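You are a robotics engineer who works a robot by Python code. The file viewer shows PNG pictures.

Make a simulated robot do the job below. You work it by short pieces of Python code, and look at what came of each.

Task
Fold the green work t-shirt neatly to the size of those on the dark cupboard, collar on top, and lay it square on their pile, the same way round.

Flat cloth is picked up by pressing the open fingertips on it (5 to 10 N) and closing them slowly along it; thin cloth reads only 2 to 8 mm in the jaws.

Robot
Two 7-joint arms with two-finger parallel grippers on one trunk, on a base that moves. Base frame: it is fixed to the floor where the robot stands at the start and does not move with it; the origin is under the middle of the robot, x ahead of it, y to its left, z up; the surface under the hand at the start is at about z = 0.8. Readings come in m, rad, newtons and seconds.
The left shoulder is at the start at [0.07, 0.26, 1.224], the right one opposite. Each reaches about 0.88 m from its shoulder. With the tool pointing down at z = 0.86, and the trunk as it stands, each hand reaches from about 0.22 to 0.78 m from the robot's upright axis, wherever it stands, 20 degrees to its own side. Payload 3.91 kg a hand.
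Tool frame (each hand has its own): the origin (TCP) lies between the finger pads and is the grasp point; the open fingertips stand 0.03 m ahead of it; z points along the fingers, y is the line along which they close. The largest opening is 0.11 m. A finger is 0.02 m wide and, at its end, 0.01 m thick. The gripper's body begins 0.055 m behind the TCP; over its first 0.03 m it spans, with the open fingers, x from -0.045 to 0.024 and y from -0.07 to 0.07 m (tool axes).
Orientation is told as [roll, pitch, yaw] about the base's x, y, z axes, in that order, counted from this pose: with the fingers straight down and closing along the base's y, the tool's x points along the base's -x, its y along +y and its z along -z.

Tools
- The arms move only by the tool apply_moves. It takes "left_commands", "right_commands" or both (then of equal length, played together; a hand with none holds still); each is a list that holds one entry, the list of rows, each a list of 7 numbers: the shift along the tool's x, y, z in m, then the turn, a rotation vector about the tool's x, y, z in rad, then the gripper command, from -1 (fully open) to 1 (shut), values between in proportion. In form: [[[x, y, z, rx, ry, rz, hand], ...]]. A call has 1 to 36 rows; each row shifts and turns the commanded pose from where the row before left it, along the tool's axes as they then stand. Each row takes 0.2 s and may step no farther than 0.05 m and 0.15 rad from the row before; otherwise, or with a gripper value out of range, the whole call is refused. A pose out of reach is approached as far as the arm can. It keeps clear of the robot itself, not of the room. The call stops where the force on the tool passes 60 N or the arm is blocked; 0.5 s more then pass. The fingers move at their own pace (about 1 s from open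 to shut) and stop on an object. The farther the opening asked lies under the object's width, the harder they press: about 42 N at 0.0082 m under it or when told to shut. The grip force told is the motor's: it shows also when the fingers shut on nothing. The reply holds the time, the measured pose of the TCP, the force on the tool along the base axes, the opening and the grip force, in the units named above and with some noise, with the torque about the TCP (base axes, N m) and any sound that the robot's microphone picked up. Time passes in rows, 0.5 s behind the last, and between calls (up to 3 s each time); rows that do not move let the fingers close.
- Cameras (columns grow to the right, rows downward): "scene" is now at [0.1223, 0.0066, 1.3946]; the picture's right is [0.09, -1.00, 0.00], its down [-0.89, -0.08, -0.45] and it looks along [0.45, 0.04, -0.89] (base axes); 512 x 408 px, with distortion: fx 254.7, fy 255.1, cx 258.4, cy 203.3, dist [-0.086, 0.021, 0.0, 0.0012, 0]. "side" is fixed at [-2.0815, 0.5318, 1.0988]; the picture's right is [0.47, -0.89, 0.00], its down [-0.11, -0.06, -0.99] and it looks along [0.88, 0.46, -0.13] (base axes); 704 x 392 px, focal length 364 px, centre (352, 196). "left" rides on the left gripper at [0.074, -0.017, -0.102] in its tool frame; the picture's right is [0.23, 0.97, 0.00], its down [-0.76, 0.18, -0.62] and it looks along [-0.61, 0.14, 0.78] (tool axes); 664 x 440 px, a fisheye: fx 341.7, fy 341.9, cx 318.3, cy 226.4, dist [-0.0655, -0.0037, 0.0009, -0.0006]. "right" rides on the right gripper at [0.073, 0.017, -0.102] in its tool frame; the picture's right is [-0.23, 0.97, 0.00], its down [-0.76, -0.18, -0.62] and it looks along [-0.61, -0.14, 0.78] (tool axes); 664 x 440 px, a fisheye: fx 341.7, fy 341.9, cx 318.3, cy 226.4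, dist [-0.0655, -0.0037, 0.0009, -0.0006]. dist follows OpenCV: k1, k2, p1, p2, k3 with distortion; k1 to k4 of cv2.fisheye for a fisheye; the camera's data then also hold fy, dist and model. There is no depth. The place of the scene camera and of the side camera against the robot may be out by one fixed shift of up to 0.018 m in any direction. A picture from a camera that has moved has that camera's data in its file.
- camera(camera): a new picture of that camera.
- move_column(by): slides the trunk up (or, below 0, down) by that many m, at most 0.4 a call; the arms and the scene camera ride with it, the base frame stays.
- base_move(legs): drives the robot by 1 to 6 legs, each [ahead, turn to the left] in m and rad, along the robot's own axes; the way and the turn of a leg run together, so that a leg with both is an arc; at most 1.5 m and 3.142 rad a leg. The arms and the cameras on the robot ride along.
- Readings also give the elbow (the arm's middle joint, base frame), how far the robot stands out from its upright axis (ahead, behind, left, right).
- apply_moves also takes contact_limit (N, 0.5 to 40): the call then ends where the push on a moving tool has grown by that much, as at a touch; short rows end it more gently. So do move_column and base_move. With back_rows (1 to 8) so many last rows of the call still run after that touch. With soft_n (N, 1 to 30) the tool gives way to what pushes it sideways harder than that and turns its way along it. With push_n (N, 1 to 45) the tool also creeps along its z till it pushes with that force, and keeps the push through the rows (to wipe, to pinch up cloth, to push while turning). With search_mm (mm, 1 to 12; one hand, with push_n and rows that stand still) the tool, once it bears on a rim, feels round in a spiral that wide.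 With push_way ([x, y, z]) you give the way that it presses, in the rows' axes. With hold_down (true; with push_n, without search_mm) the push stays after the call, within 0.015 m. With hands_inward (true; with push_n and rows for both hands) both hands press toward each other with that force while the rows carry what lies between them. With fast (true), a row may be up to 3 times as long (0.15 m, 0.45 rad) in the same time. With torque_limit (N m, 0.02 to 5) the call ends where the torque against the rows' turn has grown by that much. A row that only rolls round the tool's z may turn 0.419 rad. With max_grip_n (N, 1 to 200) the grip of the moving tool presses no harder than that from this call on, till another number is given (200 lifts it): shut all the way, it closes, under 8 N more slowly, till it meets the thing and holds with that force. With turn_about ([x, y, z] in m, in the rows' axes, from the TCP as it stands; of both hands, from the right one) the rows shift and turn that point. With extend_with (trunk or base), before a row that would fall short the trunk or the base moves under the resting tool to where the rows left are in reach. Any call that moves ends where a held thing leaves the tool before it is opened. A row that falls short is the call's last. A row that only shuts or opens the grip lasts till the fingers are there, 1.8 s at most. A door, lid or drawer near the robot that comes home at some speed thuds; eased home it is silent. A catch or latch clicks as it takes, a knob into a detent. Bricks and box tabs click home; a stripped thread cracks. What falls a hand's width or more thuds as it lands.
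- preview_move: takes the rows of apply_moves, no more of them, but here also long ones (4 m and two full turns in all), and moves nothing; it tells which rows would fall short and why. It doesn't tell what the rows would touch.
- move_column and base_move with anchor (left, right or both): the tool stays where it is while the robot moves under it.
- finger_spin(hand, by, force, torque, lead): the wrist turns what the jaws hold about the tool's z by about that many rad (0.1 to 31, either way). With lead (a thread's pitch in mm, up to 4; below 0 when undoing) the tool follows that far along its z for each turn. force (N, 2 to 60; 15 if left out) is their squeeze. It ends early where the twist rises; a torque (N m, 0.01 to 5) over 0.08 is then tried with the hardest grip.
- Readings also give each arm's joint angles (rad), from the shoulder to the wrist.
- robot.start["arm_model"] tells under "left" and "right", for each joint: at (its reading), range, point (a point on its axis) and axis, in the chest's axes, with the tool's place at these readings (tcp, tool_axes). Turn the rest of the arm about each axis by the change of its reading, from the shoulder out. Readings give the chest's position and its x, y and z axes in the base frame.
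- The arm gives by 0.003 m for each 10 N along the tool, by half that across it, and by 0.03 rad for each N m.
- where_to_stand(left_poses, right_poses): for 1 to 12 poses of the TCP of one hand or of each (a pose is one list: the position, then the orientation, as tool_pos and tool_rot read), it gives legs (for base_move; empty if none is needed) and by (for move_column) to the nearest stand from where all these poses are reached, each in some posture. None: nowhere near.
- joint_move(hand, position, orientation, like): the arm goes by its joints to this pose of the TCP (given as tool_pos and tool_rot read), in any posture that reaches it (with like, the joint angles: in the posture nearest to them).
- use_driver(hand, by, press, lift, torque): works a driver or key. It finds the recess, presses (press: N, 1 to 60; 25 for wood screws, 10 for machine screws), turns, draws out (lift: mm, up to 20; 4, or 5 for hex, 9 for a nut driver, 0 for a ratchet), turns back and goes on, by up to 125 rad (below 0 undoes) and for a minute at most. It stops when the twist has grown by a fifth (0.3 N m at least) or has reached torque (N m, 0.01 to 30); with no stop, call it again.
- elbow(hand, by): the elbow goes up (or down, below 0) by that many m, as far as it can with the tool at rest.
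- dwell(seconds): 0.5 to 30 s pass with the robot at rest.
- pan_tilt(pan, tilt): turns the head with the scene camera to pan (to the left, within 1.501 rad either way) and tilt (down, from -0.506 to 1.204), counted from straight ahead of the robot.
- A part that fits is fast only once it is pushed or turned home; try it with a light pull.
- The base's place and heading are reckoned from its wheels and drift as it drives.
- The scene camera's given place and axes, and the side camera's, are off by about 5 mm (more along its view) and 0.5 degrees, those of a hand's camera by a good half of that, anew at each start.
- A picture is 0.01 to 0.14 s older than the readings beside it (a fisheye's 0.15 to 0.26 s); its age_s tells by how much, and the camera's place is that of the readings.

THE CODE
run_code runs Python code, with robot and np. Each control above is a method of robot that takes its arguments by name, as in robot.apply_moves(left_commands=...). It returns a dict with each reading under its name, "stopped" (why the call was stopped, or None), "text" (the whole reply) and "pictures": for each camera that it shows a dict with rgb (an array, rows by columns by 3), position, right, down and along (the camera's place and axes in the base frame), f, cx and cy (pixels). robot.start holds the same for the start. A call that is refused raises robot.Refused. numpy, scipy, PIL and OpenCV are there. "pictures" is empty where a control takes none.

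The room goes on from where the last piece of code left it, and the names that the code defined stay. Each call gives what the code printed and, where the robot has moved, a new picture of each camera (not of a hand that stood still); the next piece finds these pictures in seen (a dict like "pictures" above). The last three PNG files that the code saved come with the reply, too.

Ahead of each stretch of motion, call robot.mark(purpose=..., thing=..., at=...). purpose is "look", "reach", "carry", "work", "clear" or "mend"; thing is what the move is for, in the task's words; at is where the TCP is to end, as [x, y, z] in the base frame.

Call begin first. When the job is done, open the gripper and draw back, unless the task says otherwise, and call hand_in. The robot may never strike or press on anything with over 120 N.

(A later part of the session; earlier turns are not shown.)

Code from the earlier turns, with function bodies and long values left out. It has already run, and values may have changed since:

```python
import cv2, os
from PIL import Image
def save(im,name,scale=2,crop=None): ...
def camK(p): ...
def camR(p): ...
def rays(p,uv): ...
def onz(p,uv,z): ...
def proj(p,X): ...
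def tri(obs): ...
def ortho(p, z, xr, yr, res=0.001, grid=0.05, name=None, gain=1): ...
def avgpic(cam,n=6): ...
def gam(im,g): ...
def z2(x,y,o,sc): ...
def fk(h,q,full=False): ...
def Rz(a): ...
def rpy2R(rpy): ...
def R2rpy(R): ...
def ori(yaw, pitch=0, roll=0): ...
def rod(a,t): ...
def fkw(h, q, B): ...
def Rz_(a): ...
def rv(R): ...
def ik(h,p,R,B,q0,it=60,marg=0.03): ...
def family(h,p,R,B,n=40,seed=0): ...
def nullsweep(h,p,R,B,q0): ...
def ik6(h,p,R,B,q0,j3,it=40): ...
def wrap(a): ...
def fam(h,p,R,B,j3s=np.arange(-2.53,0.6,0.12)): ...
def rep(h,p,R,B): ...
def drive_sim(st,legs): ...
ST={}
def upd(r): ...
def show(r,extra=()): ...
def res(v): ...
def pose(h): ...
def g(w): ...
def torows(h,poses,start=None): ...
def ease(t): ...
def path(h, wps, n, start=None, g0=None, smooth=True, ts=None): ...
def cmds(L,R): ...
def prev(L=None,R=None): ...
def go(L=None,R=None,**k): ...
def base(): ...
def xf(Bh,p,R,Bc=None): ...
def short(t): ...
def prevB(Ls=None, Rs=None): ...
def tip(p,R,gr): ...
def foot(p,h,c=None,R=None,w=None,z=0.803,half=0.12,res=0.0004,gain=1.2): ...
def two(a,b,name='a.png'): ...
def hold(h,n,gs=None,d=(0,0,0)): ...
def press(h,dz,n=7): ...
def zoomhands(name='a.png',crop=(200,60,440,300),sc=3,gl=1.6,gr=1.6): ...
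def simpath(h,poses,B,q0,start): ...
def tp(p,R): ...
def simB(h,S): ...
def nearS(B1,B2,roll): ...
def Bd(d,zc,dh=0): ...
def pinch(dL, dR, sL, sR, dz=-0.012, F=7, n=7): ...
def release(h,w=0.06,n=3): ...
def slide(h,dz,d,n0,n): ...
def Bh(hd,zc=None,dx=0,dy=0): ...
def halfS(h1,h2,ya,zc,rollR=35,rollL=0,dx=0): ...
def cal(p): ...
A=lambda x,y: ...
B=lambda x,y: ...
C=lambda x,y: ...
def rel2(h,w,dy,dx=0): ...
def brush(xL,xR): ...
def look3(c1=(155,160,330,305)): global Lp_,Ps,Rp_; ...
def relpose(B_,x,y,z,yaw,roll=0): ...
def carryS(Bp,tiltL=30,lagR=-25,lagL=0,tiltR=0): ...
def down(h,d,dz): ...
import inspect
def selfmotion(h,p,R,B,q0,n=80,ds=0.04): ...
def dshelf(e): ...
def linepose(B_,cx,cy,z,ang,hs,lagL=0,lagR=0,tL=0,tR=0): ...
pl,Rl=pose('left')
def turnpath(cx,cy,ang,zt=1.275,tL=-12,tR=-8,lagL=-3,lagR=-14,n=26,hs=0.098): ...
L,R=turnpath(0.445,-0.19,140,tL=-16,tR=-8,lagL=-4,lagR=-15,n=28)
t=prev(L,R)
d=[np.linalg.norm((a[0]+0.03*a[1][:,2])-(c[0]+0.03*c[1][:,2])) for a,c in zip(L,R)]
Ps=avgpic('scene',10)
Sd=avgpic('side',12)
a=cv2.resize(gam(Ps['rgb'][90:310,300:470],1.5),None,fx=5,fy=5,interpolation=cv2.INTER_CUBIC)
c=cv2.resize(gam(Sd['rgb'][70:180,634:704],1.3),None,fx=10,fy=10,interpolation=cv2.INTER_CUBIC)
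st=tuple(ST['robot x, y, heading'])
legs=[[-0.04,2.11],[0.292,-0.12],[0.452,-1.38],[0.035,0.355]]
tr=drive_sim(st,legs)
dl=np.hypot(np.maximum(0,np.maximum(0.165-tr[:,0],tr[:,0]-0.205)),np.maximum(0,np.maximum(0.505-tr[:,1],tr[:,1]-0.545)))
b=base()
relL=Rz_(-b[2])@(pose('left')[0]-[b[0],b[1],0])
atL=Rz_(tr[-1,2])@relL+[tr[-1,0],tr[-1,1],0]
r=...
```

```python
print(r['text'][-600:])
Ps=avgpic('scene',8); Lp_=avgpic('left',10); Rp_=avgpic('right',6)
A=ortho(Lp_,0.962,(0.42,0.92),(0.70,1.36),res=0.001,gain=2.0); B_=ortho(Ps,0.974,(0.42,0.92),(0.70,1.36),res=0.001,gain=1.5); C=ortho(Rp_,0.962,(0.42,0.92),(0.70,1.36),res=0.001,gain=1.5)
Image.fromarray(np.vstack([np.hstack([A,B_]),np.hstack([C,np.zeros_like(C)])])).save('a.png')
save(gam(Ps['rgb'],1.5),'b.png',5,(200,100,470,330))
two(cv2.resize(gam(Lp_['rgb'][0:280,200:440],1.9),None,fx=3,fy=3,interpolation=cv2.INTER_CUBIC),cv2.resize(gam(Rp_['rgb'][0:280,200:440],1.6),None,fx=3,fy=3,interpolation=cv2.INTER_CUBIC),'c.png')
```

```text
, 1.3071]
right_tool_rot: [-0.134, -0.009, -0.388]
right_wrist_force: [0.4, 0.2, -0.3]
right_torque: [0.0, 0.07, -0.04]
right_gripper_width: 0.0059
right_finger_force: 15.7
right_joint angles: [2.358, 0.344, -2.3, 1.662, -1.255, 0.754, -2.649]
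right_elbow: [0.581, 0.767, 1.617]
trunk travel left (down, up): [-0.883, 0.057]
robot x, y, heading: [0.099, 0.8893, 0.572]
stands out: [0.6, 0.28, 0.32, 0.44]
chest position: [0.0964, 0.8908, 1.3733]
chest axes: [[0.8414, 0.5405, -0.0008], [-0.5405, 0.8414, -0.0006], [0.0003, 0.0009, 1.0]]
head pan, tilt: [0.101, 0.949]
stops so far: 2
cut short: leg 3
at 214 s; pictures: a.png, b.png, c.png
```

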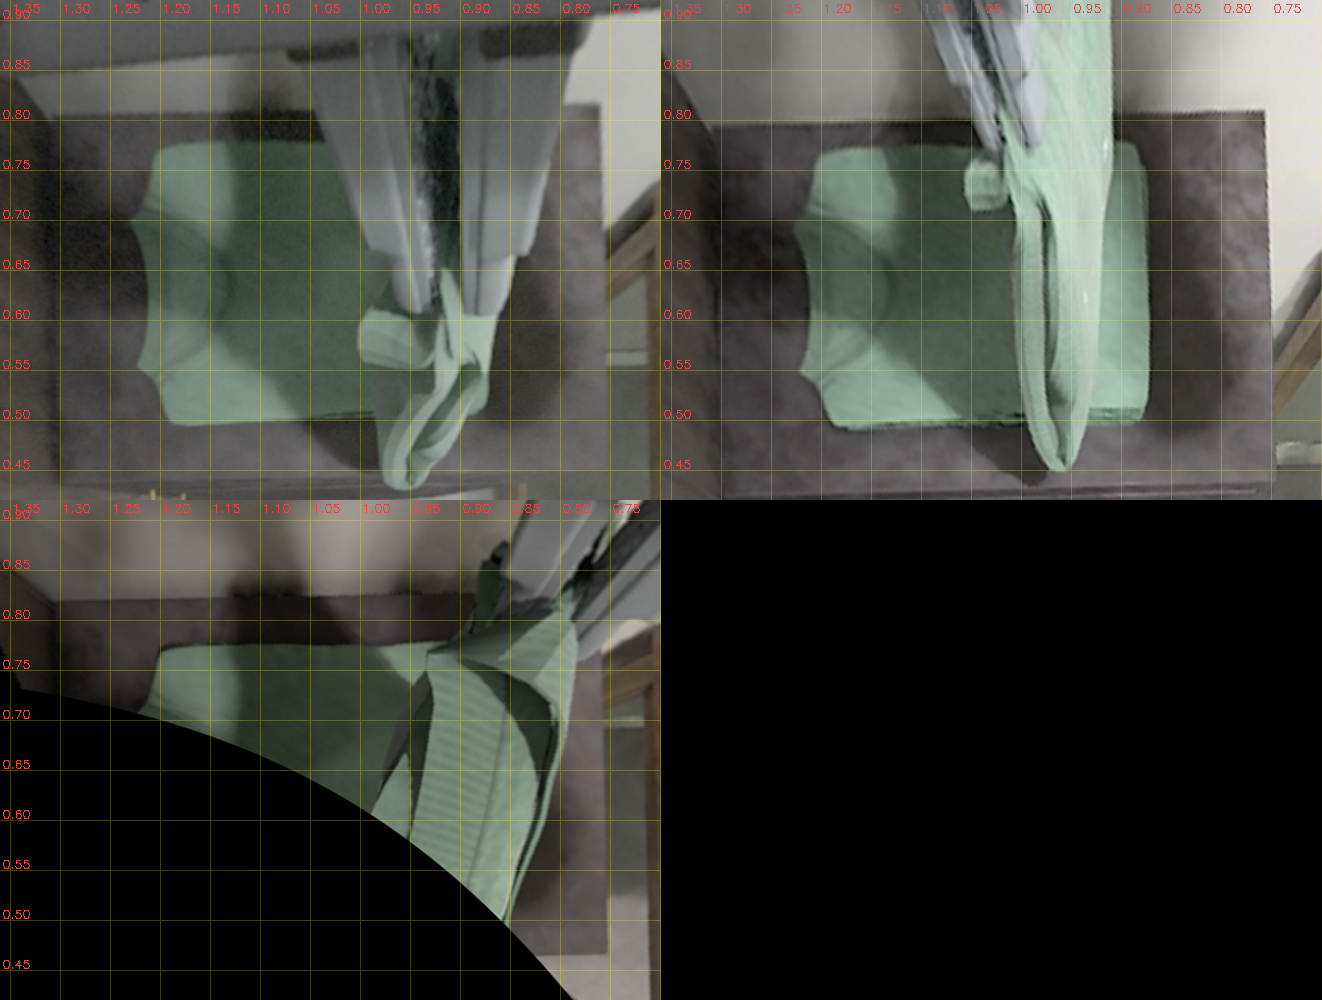

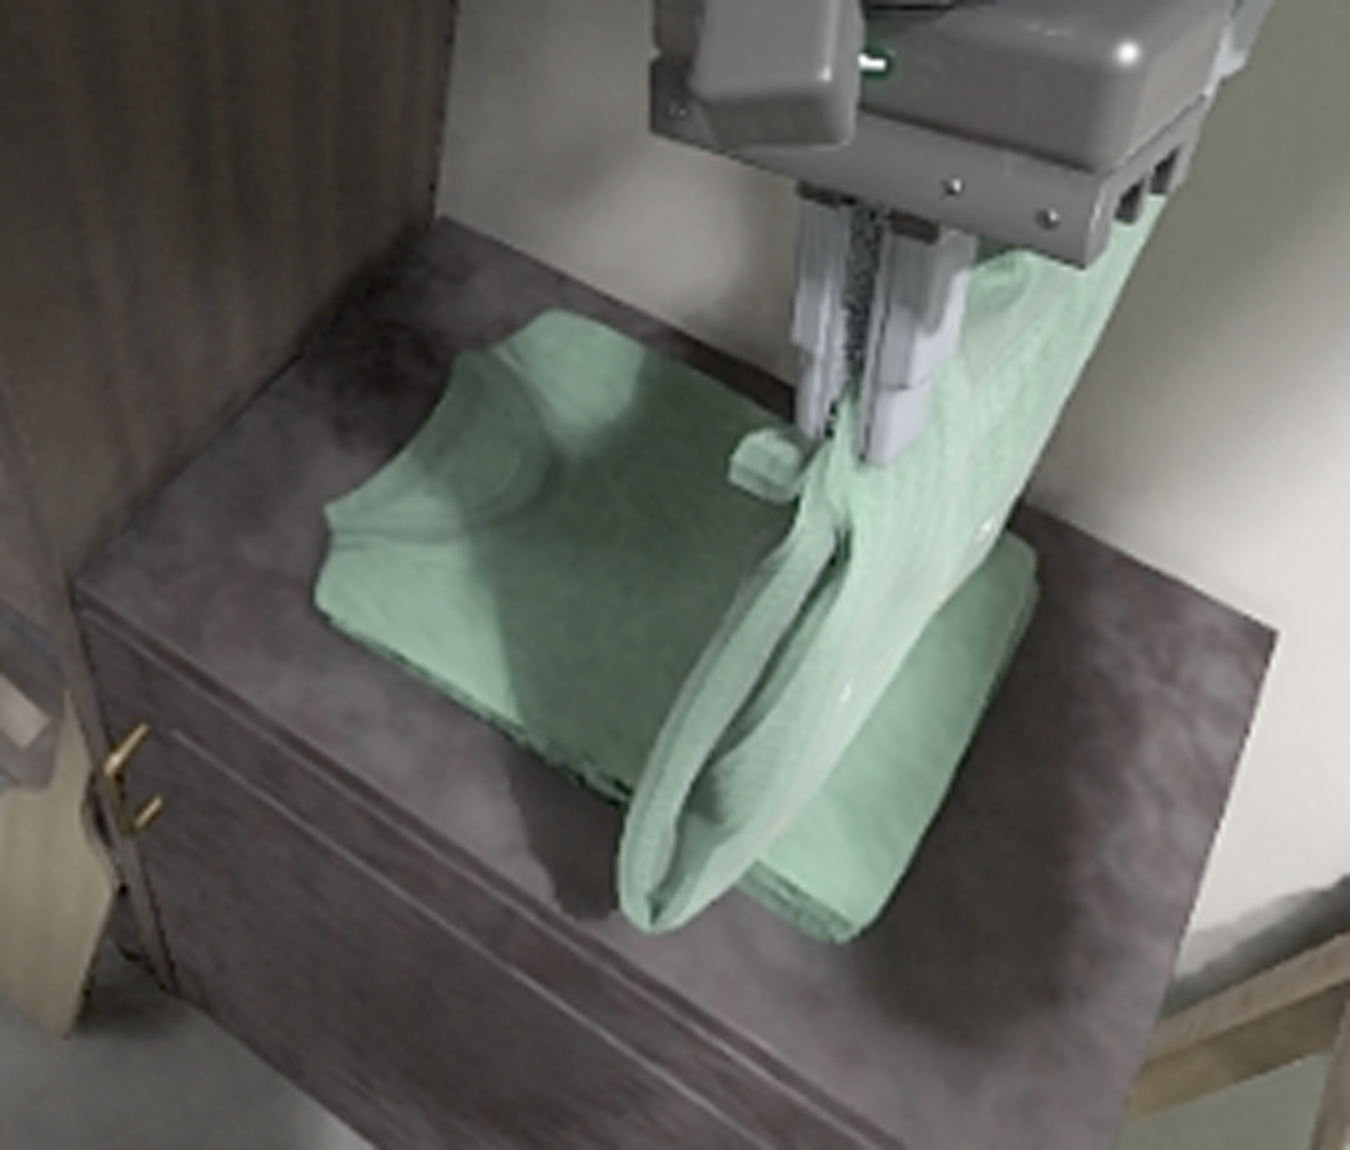

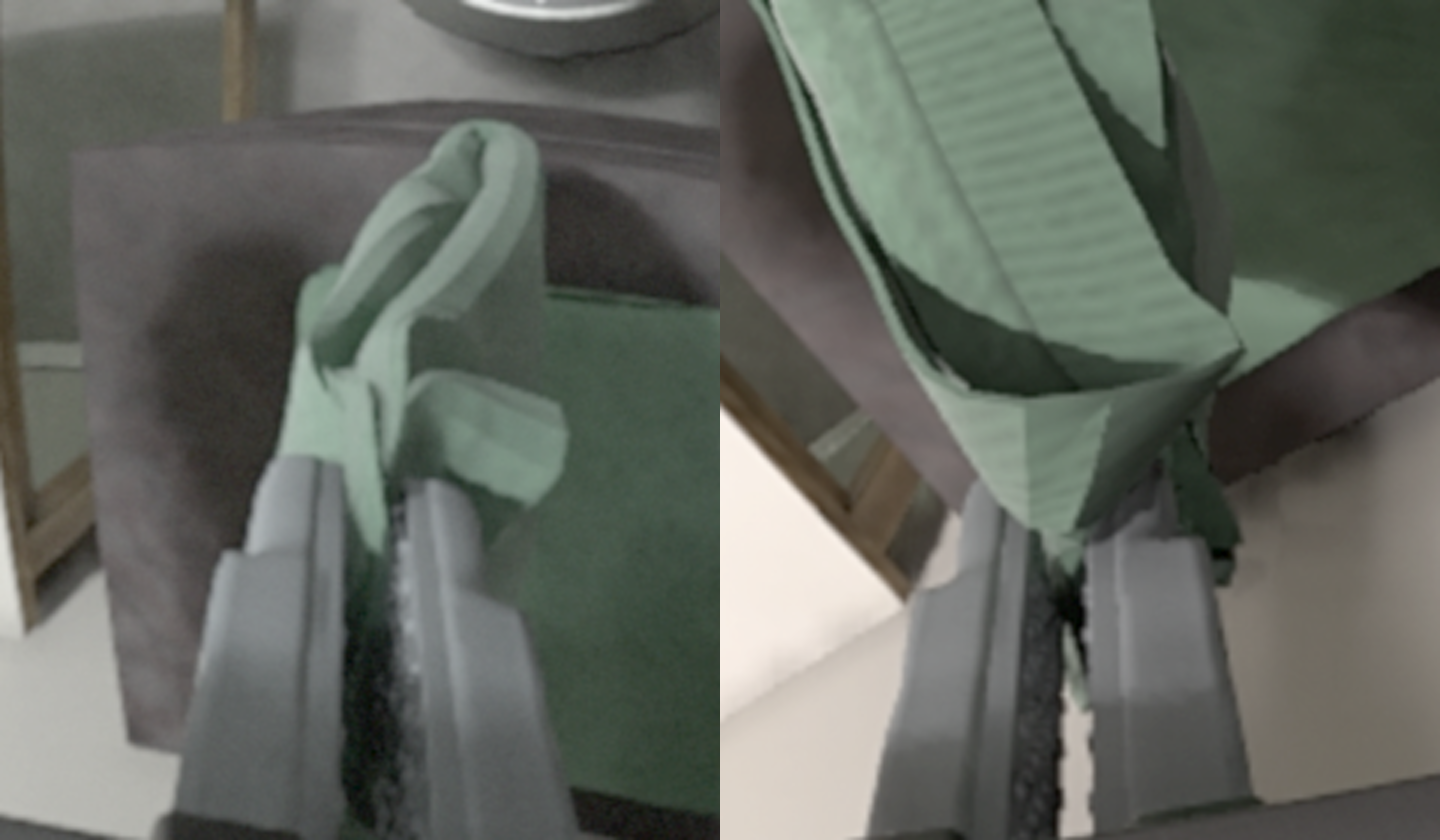

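```python
b=base(); ZP=0.962
def dshelf(e): return float(np.hypot(max(0,0.44-e[0]),max(0,1.33-e[1])))
def wp(xm,y,H,yl,yr,tl,tr_,hs=0.0975,ang=1.3):
    a=np.radians(ang); d=np.array([np.cos(a),np.sin(a),0])*hs; c=np.array([xm,y,ZP+H])
    QL=ori(yl,0,tl); QR=ori(yr,0,tr_)
    return (tp(c-d,QL),QL,1.),(tp(c+d,QR),QR,1.)
W1=[wp(0.648,0.907,0.288,-6,-16,-22,-8)]
W2=[wp(0.647,0.925,0.258,-6,-16,-21,-8),wp(0.645,0.967,0.22,-4,-14,-18,-7),wp(0.641,1.047,0.15,-1,-12,-12,-5),wp(0.638,1.092,0.10,1,-10,-8,-4),wp(0.637,1.118,0.06,1.3,-10,-5,-3),wp(0.636,1.134,0.022,1.3,-10,-3,-2)]
L1=path('left',[w[0] for w in W1],8); R1=path('right',[w[1] for w in W1],8)
L2=path('left',[w[0] for w in W2],22,start=L1[-1][:2]); R2=path('right',[w[1] for w in W2],22,start=R1[-1][:2])
t=prev(L1+L2,R1+R2)
for h,S in(('left',L1+L2),('right',R1+R2)):
    o=simpath(h,S,b,ST[h+'_joint angles'],pose(h))
    for i in(7,12,16,20,24,29): print(h,i,np.round(o[i][0],2),round(o[i][1],3),np.round(o[i][2][3],3),round(dshelf(o[i][2][3]),3))
if 'every row is in reach' in t:
    robot.mark(purpose='carry',thing='folded green work t-shirt',at=[float(x) for x in L1[-1][0]])
    r=go(L1,R1)
    Ps=avgpic('scene',4); Lp_=avgpic('left',5); Rp_=avgpic('right',3)
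    A=ortho(Lp_,0.965,(0.42,0.86),(0.72,1.30),res=0.001,gain=2.0); B_=ortho(Ps,0.977,(0.42,0.86),(0.72,1.30),res=0.001,gain=1.5); C=ortho(Rp_,0.965,(0.42,0.86),(0.72,1.30),res=0.001,gain=1.5)
    Image.fromarray(np.hstack([A,B_,C])).save('a.png')
    save(gam(Ps['rgb'],1.5),'b.png',5,(230,100,500,330))
```

```text
left_commands 30 max step 0.02 0.023
right_commands 30 max step 0.02 0.017
PREVIEW: every row is in reach
left 7 [ 2.02 -0.38 -1.64  1.21 -1.11  0.67  2.7 ] 0.0 [0.364 1.173 1.519] 0.174
left 12 [ 1.93 -0.31 -1.7   1.32 -1.1   0.56  2.7 ] 0.0 [0.37  1.204 1.494] 0.144
left 16 [ 1.87 -0.23 -1.77  1.41 -1.09  0.46  2.69] 0.0 [0.369 1.24  1.474] 0.115
left 20 [ 1.8  -0.16 -1.87  1.45 -1.08  0.36  2.66] 0.0 [0.366 1.268 1.449] 0.096
left 24 [ 1.73 -0.13 -1.98  1.44 -1.06  0.26  2.62] 0.0 [0.367 1.281 1.419] 0.088
left 29 [ 1.64 -0.14 -2.08  1.37 -1.03  0.19  2.57] 0.0 [0.37  1.28  1.384] 0.086
right 7 [ 2.31  0.39 -2.49  1.5  -1.22  0.74 -3.  ] 0.0 [0.601 0.755 1.595] 0.575
right 12 [ 2.19  0.35 -2.44  1.47 -1.15  0.67 -2.92] 0.0 [0.616 0.785 1.564] 0.545
right 16 [ 2.06  0.25 -2.41  1.36 -1.08  0.63 -2.88] 0.0 [0.621 0.833 1.527] 0.497
right 20 [ 1.91  0.12 -2.41  1.18 -1.02  0.63 -2.88] 0.0 [0.615 0.886 1.479] 0.444
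right 24 [ 1.77 -0.01 -2.45  0.96 -0.95  0.65 -2.9 ] 0.0 [0.6   0.932 1.424] 0.398
right 29 [ 1.62 -0.1  -2.51  0.75 -0.88  0.68 -2.9 ] 0.0 [0.582 0.959 1.366] 0.371
left_commands 8 max step 0.017 0.022
right_commands 8 max step 0.015 0.017
time_s: 216.2
left_tool_pos: [0.5511, 0.9146, 1.2782]
left_tool_rot: [-0.38, -0.002, -0.108]
left_wrist_force: [0.4, 0.0, -0.4]
left_gripper_width: 0.007
left_finger_force: 17.9
left_joint angles: [2.009, -0.375, -1.62, 1.21, -1.136, 0.66, 2.683]
left_elbow: [0.365, 1.172, 1.517]
right_tool_pos: [0.7472, 0.9118, 1.2792]
right_tool_rot: [-0.138, -0.002, -0.279]
right_wrist_force: [0.4, 0.0, -0.6]
right_gripper_width: 0.0059
right_finger_force: 16.2
right_joint angles: [2.306, 0.393, -2.482, 1.497, -1.225, 0.733, -3.002]
right_elbow: [0.601, 0.754, 1.594]
left joints allow a turn about the tool's z of: [0.873, -0.349]
right joints allow a turn about the tool's z of: [6.109, 0.0]
robot x, y, heading: [0.0991, 0.8893, 0.572]
stands out: [0.64, 0.28, 0.33, 0.47]
chest position: [0.0968, 0.8894, 1.3733]
stops so far: 2
at 216 s; pictures: scene, right, left, side, a.png, b.png
```

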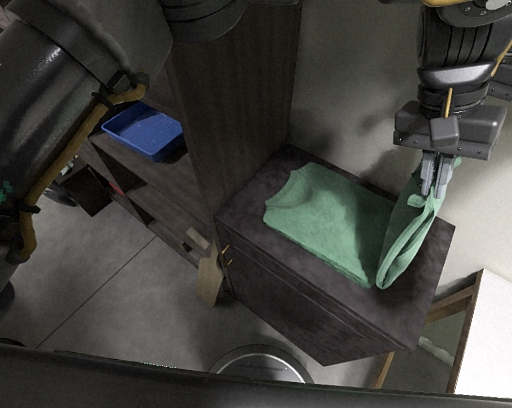

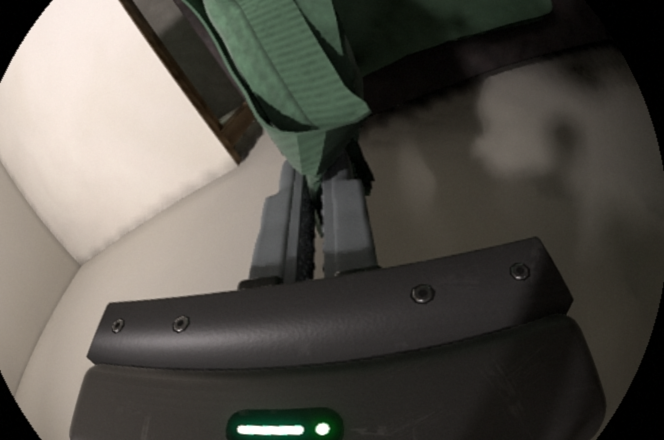

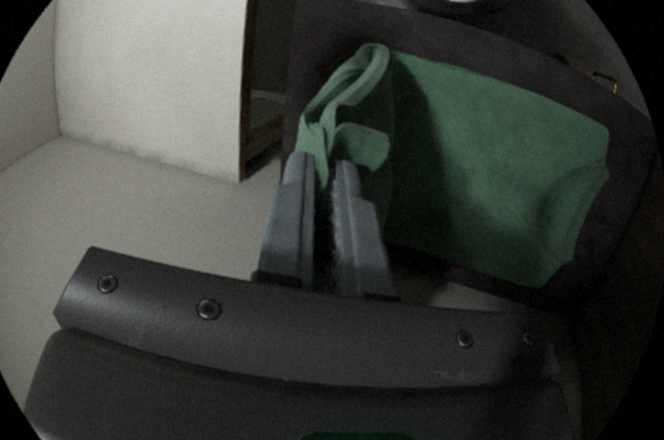

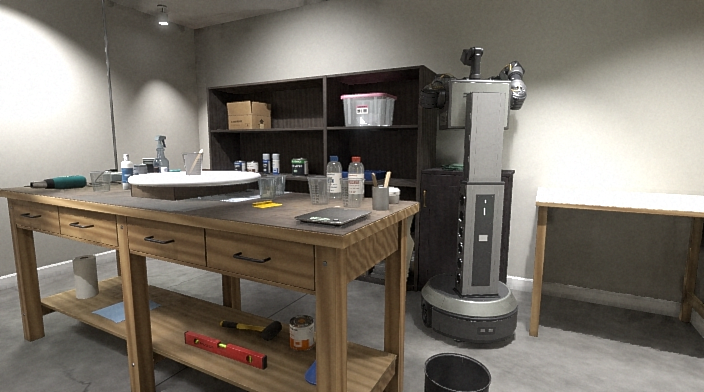

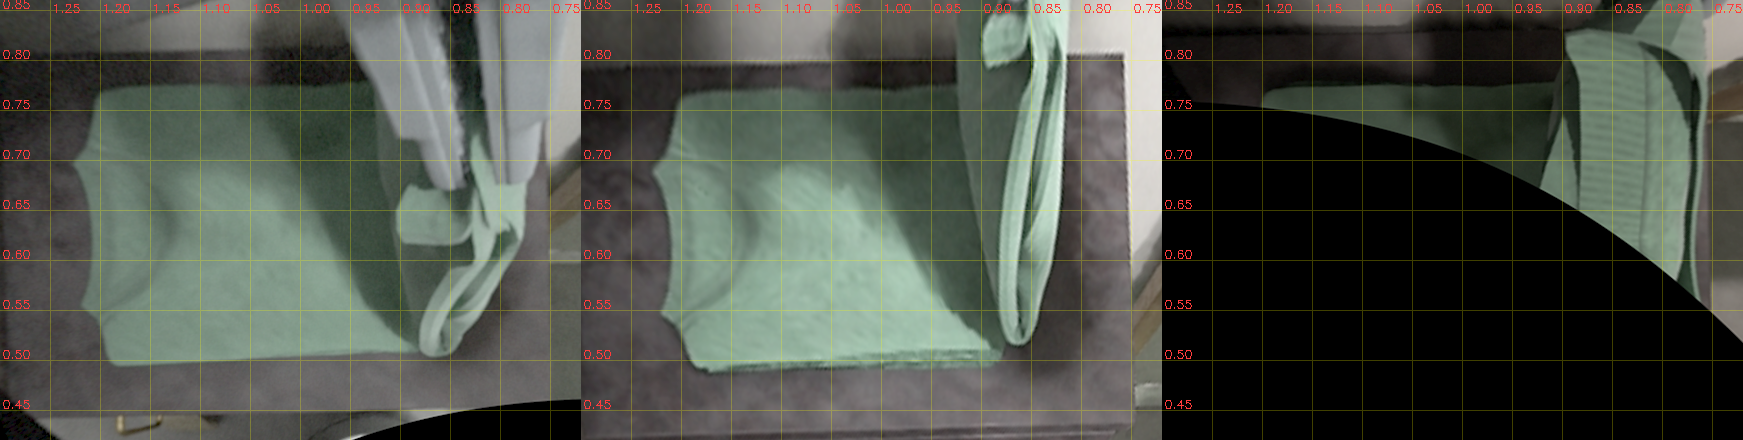

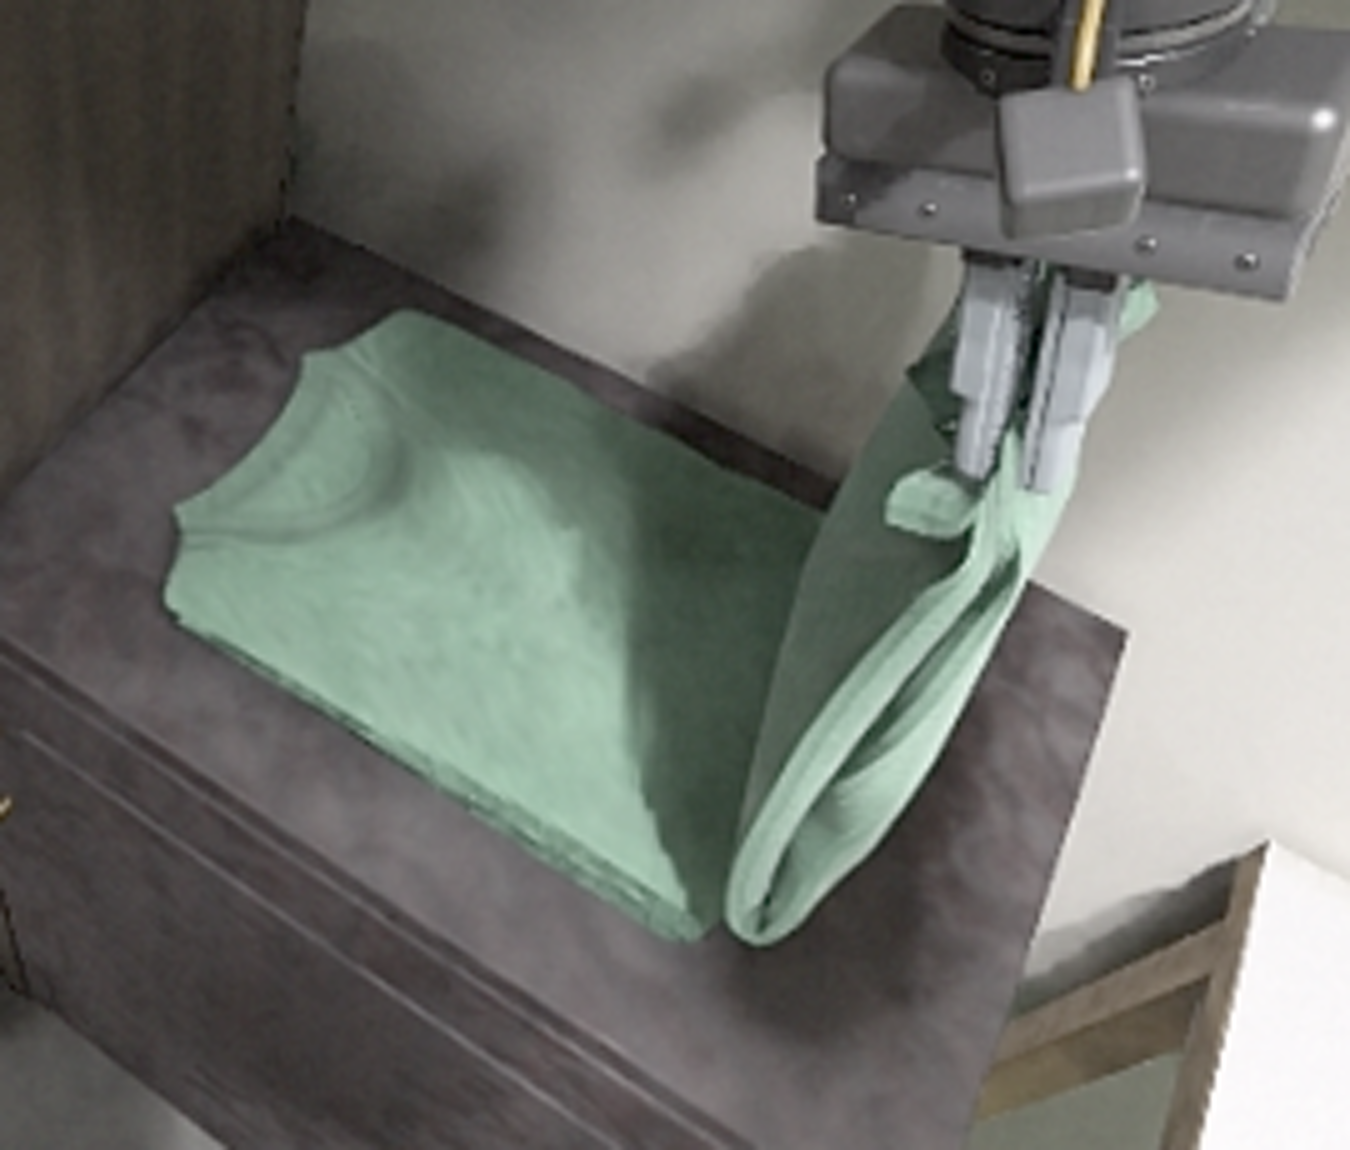

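```python
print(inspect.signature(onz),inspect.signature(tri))
for uv in [(215.5,217),(288.5,143),(455.5,226),(250,181)]: print(uv,np.round(onz(Ps,uv,0.94),3))
# shelf front edge: bearing of the vertical line
for uv in [(208,190),(190,120),(172,50)]:
    P_=onz(Ps,uv,1.0); c=np.array(Ps['position']); d=(P_-c); s=(1.335-c[1])/d[1]; print(uv,np.round(c+s*d,3))
b=base(); pl,Rl=pose('left')
sm=selfmotion('left',pl,Rl,b,ST['left_joint angles'])
print(len(sm),[np.round(x[1],3).tolist() for x in sm[::4]],np.round(sm[-1][0],2))
for qi in (ST['left_joint angles'],sm[-3][0]):
  for rollE in (-3,5):
    W2=[wp(0.647,0.928,0.258,-6,-16,-21,-8),wp(0.645,0.969,0.22,-5,-14,-17,-7),wp(0.641,1.049,0.15,-2,-12,-9+rollE/2,-5),wp(0.638,1.094,0.10,0,-10,-4+rollE,-4),wp(0.637,1.12,0.06,1.3,-10,-1+rollE,-3),wp(0.636,1.136,0.022,1.3,-10,rollE,-2)]
    L2=path('left',[w[0] for w in W2],22)
    o=simpath('left',L2,b,qi,pose('left'))
    print(rollE,[ (np.round(o[i][2][3],3).tolist(),round(dshelf(o[i][2][3]),3)) for i in (12,16,21)],max(x[1] for x in o),np.round(o[-1][0],2))
save(gam(Ps['rgb'],1.9),'a.png',4,(100,0,330,300))
```

```text
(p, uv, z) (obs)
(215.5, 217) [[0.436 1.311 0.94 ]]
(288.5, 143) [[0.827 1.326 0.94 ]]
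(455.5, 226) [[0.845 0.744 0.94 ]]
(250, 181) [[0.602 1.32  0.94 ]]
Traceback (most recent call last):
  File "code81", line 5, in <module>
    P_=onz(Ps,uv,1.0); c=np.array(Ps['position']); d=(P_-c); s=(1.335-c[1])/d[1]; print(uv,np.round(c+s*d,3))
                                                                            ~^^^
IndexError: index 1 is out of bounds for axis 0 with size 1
at 216 s; pictures: none, as the robot has not moved
```

```python
for uv in [(208,190),(190,120),(172,50)]:
    P_=onz(Ps,uv,1.0)[0]; c=np.array(Ps['position']); d=(P_-c); s=(1.315-c[1])/d[1]; print(uv,np.round(c+s*d,3))
def dshelf(e): return float(np.hypot(max(0,0.436-e[0]),max(0,1.318-e[1])))
b=base(); pl,Rl=pose('left')
sm=selfmotion('left',pl,Rl,b,ST['left_joint angles'])
print(len(sm),[np.round(x[1],3).tolist() for x in sm[::4]],np.round(sm[-1][0],2))
for qi in (ST['left_joint angles'],sm[-3][0]):
  for rollE in (-3,5):
    W2=[wp(0.647,0.928,0.258,-6,-16,-21,-8),wp(0.645,0.969,0.22,-5,-14,-17,-7),wp(0.641,1.049,0.15,-2,-12,-9+rollE/2,-5),wp(0.638,1.094,0.10,0,-10,-4+rollE,-4),wp(0.637,1.12,0.06,1.3,-10,-1+rollE,-3),wp(0.636,1.136,0.022,1.3,-10,rollE,-2)]
    L2=path('left',[w[0] for w in W2],22)
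    o=simpath('left',L2,b,qi,pose('left'))
    print(rollE,[ (np.round(o[i][2][3],3).tolist(),round(dshelf(o[i][2][3]),3)) for i in (12,16,21)],max(x[1] for x in o),np.round(o[-1][0],2))
save(gam(Ps['rgb'],1.9),'a.png',4,(100,0,330,300))
save(gam(Lp_['rgb'],2.2),'b.png',3,(400,0,664,330))
```

```text
(208, 190) [0.437 1.315 1.061]
(190, 120) [0.436 1.315 1.269]
(172, 50) [0.434 1.315 1.395]
24 [[0.371, 1.17, 1.502], [0.367, 1.171, 1.514], [0.362, 1.171, 1.525], [0.357, 1.17, 1.537], [0.352, 1.168, 1.547], [0.347, 1.165, 1.557]] [ 2.19 -0.37 -1.92  1.33 -0.63  0.82  2.99]
-3 [([0.368, 1.264, 1.449], 0.087), ([0.368, 1.279, 1.417], 0.079), ([0.369, 1.282, 1.381], 0.076)] 0.00018935361615197844 [ 1.63 -0.13 -2.06  1.37 -1.05  0.18  2.56]
5 [([0.373, 1.241, 1.457], 0.1), ([0.378, 1.243, 1.427], 0.095), ([0.381, 1.246, 1.389], 0.091)] 0.00018166081864136175 [ 1.66 -0.24 -2.12  1.34 -1.11  0.16  2.62]
-3 [([0.36, 1.232, 1.506], 0.115), ([0.368, 1.243, 1.473], 0.101), ([0.376, 1.246, 1.433], 0.094)] 0.00019345937520546754 [ 1.8  -0.24 -2.39  1.44 -0.67  0.34  2.77]
5 [([0.363, 1.206, 1.513], 0.133), ([0.375, 1.203, 1.48], 0.13), ([0.384, 1.206, 1.438], 0.123)] 0.00019073573442440715 [ 1.82 -0.35 -2.43  1.42 -0.74  0.33  2.83]
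at 216 s; pictures: a.png, b.png
```

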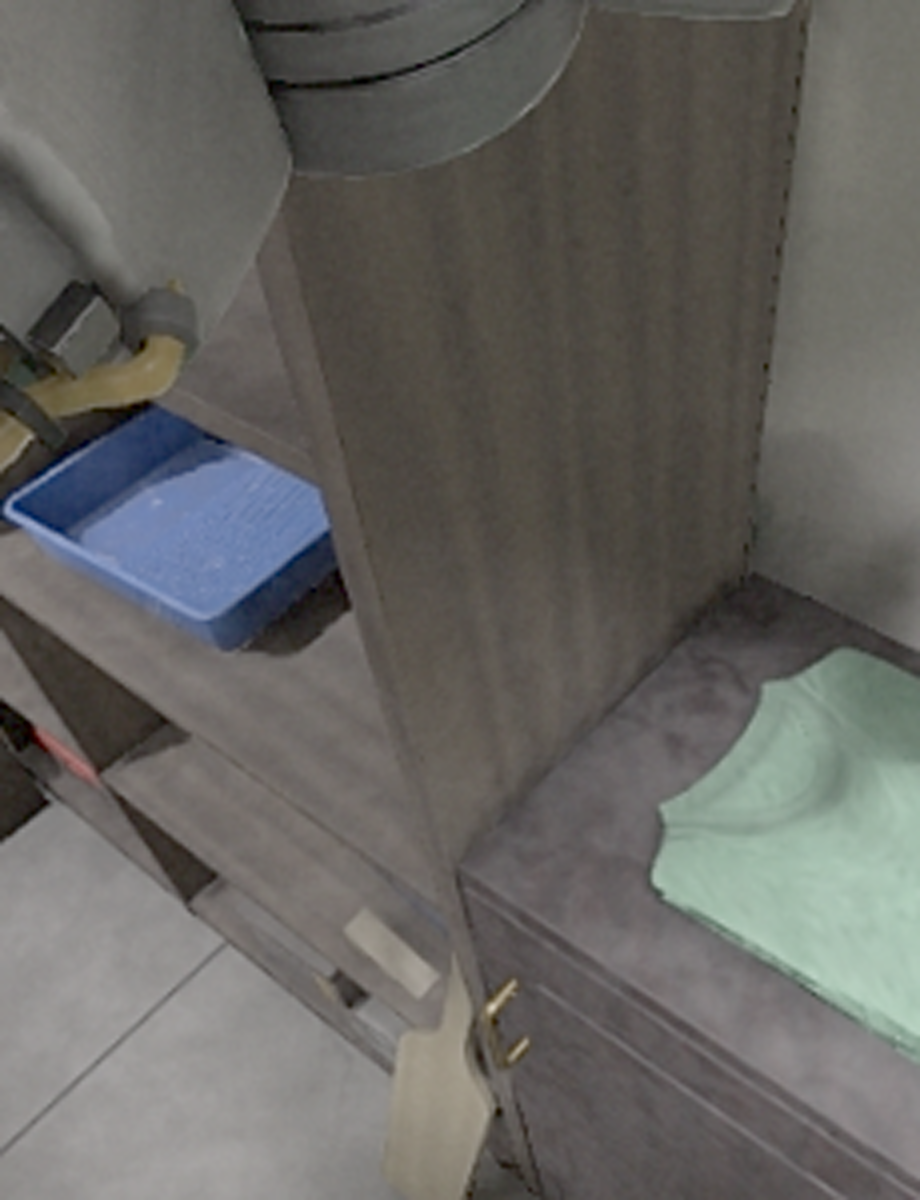

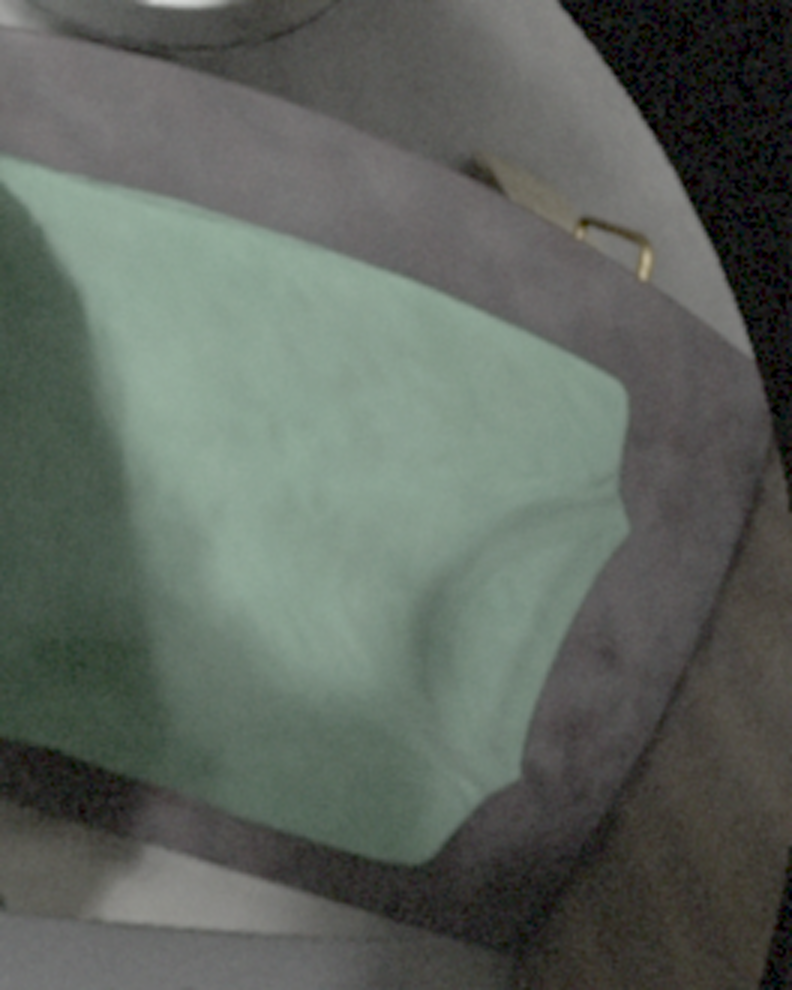

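```python
rollE=5
W2=[wp(0.647,0.928,0.258,-6,-16,-21,-8),wp(0.645,0.969,0.22,-5,-14,-17,-7),wp(0.641,1.049,0.15,-2,-12,-9+rollE/2,-5),wp(0.638,1.094,0.10,0,-10,-4+rollE,-4),wp(0.637,1.12,0.06,1.3,-10,-1+rollE,-3),wp(0.636,1.136,0.024,1.3,-10,rollE,0)]
robot.mark(purpose='carry',thing='folded green work t-shirt',at=[float(x) for x in W2[-1][0][0]])
r=robot.elbow(hand='left',by=0.033); upd(r); print(r['left_elbow'],r['left_joint angles'],r['left_gripper_width'],r['right_gripper_width'],r['stopped'])
L2=path('left',[w[0] for w in W2],22); R2=path('right',[w[1] for w in W2],22)
o=simpath('left',L2,base(),ST['left_joint angles'],pose('left')); cl=min(dshelf(x[2][3]) for x in o); er=max(x[1] for x in o); print(cl,er)
t=prev(L2,R2)
if cl>0.11 and 'every row is in reach' in t:
    r=go(L2,R2)
    Ps=avgpic('scene',6); Lp_=avgpic('left',6); Rp_=avgpic('right',4)
    ortho(Ps,0.99,(0.42,0.86),(0.76,1.32),res=0.0005,gain=1.5,name='a.png')
    save(gam(Ps['rgb'],1.5),'b.png',6,(230,100,450,310))
    two(gam(Lp_['rgb'],1.9),gam(Rp_['rgb'],1.6),'c.png')
```

```text
[0.356, 1.171, 1.536] [2.086, -0.367, -1.74, 1.26, -0.948, 0.742, 2.796] 0.007 0.0059 None
0.10258529174006725 0.00018195164692366017
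left_commands 22 max step 0.02 0.04
right_commands 22 max step 0.02 0.017
PREVIEW: every row is in reach
at 217 s; pictures: scene, side
```

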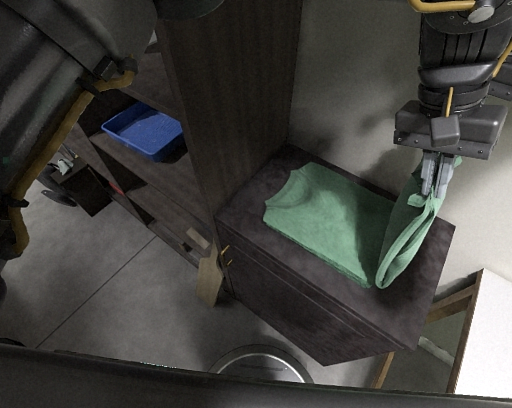

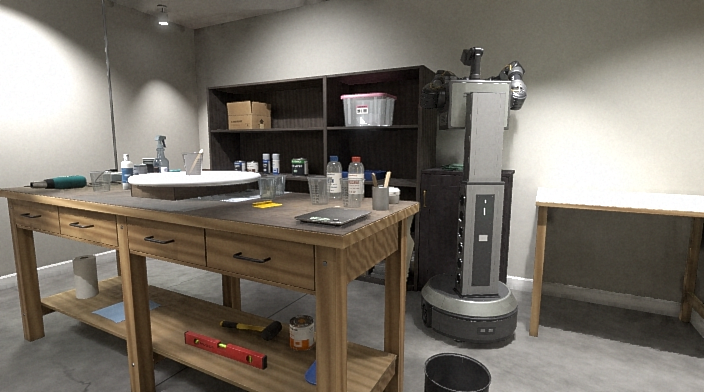

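```python
best=None
for rollE in (7,9,11):
    W2=[wp(0.647,0.928,0.258,-6,-16,-21,-8),wp(0.645,0.969,0.22,-5,-14,-16,-7),wp(0.641,1.049,0.15,-2,-12,-9+rollE*0.65,-5),wp(0.638,1.094,0.10,0,-10,-5+rollE,-4),wp(0.637,1.12,0.06,1.3,-10,-1.5+rollE,-3),wp(0.636,1.136,0.024,1.3,-10,rollE,0)]
    L2=path('left',[w[0] for w in W2],22); R2=path('right',[w[1] for w in W2],22)
    o=simpath('left',L2,base(),ST['left_joint angles'],pose('left')); cl=min(dshelf(x[2][3]) for x in o); er=max(x[1] for x in o); print(rollE,cl,er,np.round(o[-1][0],2),min(x[0][1] for x in o))
    if cl>0.114 and er<0.002: best=rollE; break
if best is not None and 'every row is in reach' in prev(L2,R2):
    r=go(L2,R2)
    Ps=avgpic('scene',6); Lp_=avgpic('left',6); Rp_=avgpic('right',4)
    ortho(Ps,0.99,(0.42,0.86),(0.76,1.32),res=0.0005,gain=1.5,name='a.png')
    save(gam(Ps['rgb'],1.5),'b.png',6,(230,100,450,310))
    two(gam(Lp_['rgb'],1.9),gam(Rp_['rgb'],1.6),'c.png')
```

```text
7 0.11034935002891272 0.00017769347898434552 [ 1.75 -0.31 -2.27  1.37 -0.97  0.25  2.72] -0.35916069020939284
9 0.1187274449984317 0.00017771039687693334 [ 1.75 -0.34 -2.28  1.36 -0.99  0.25  2.74] -0.35917586394119133
left_commands 22 max step 0.019 0.045
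right_commands 22 max step 0.02 0.017
PREVIEW: every row is in reach
left_commands 22 max step 0.019 0.045
right_commands 22 max step 0.02 0.017
time_s: 222.6
left_tool_pos: [0.5378, 1.129, 1.0151]
left_tool_rot: [0.155, 0.002, 0.024]
left_wrist_force: [0.5, 0.0, 1.0]
left_gripper_width: 0.0067
left_finger_force: 17.0
left_joint angles: [1.641, -0.274, -2.093, 1.311, -1.199, 0.124, 2.621]
left_elbow: [0.384, 1.232, 1.383]
right_tool_pos: [0.7324, 1.1393, 1.017]
right_tool_rot: [-0.004, 0.004, -0.176]
right_wrist_force: [0.5, -0.4, 1.3]
right_gripper_width: 0.0056
right_finger_force: 14.6
right_joint angles: [1.632, -0.07, -2.473, 0.801, -0.869, 0.637, -2.887]
right_elbow: [0.588, 0.951, 1.373]
left joints allow a turn about the tool's z of: [5.76, -0.524]
right joints allow a turn about the tool's z of: [2.094, -0.175]
robot x, y, heading: [0.0991, 0.8893, 0.572]
stands out: [0.73, 0.28, 0.33, 0.32]
chest position: [0.0962, 0.89, 1.3739]
stops so far: 2
at 223 s; pictures: scene, right, left, side, a.png, b.png, c.png
```

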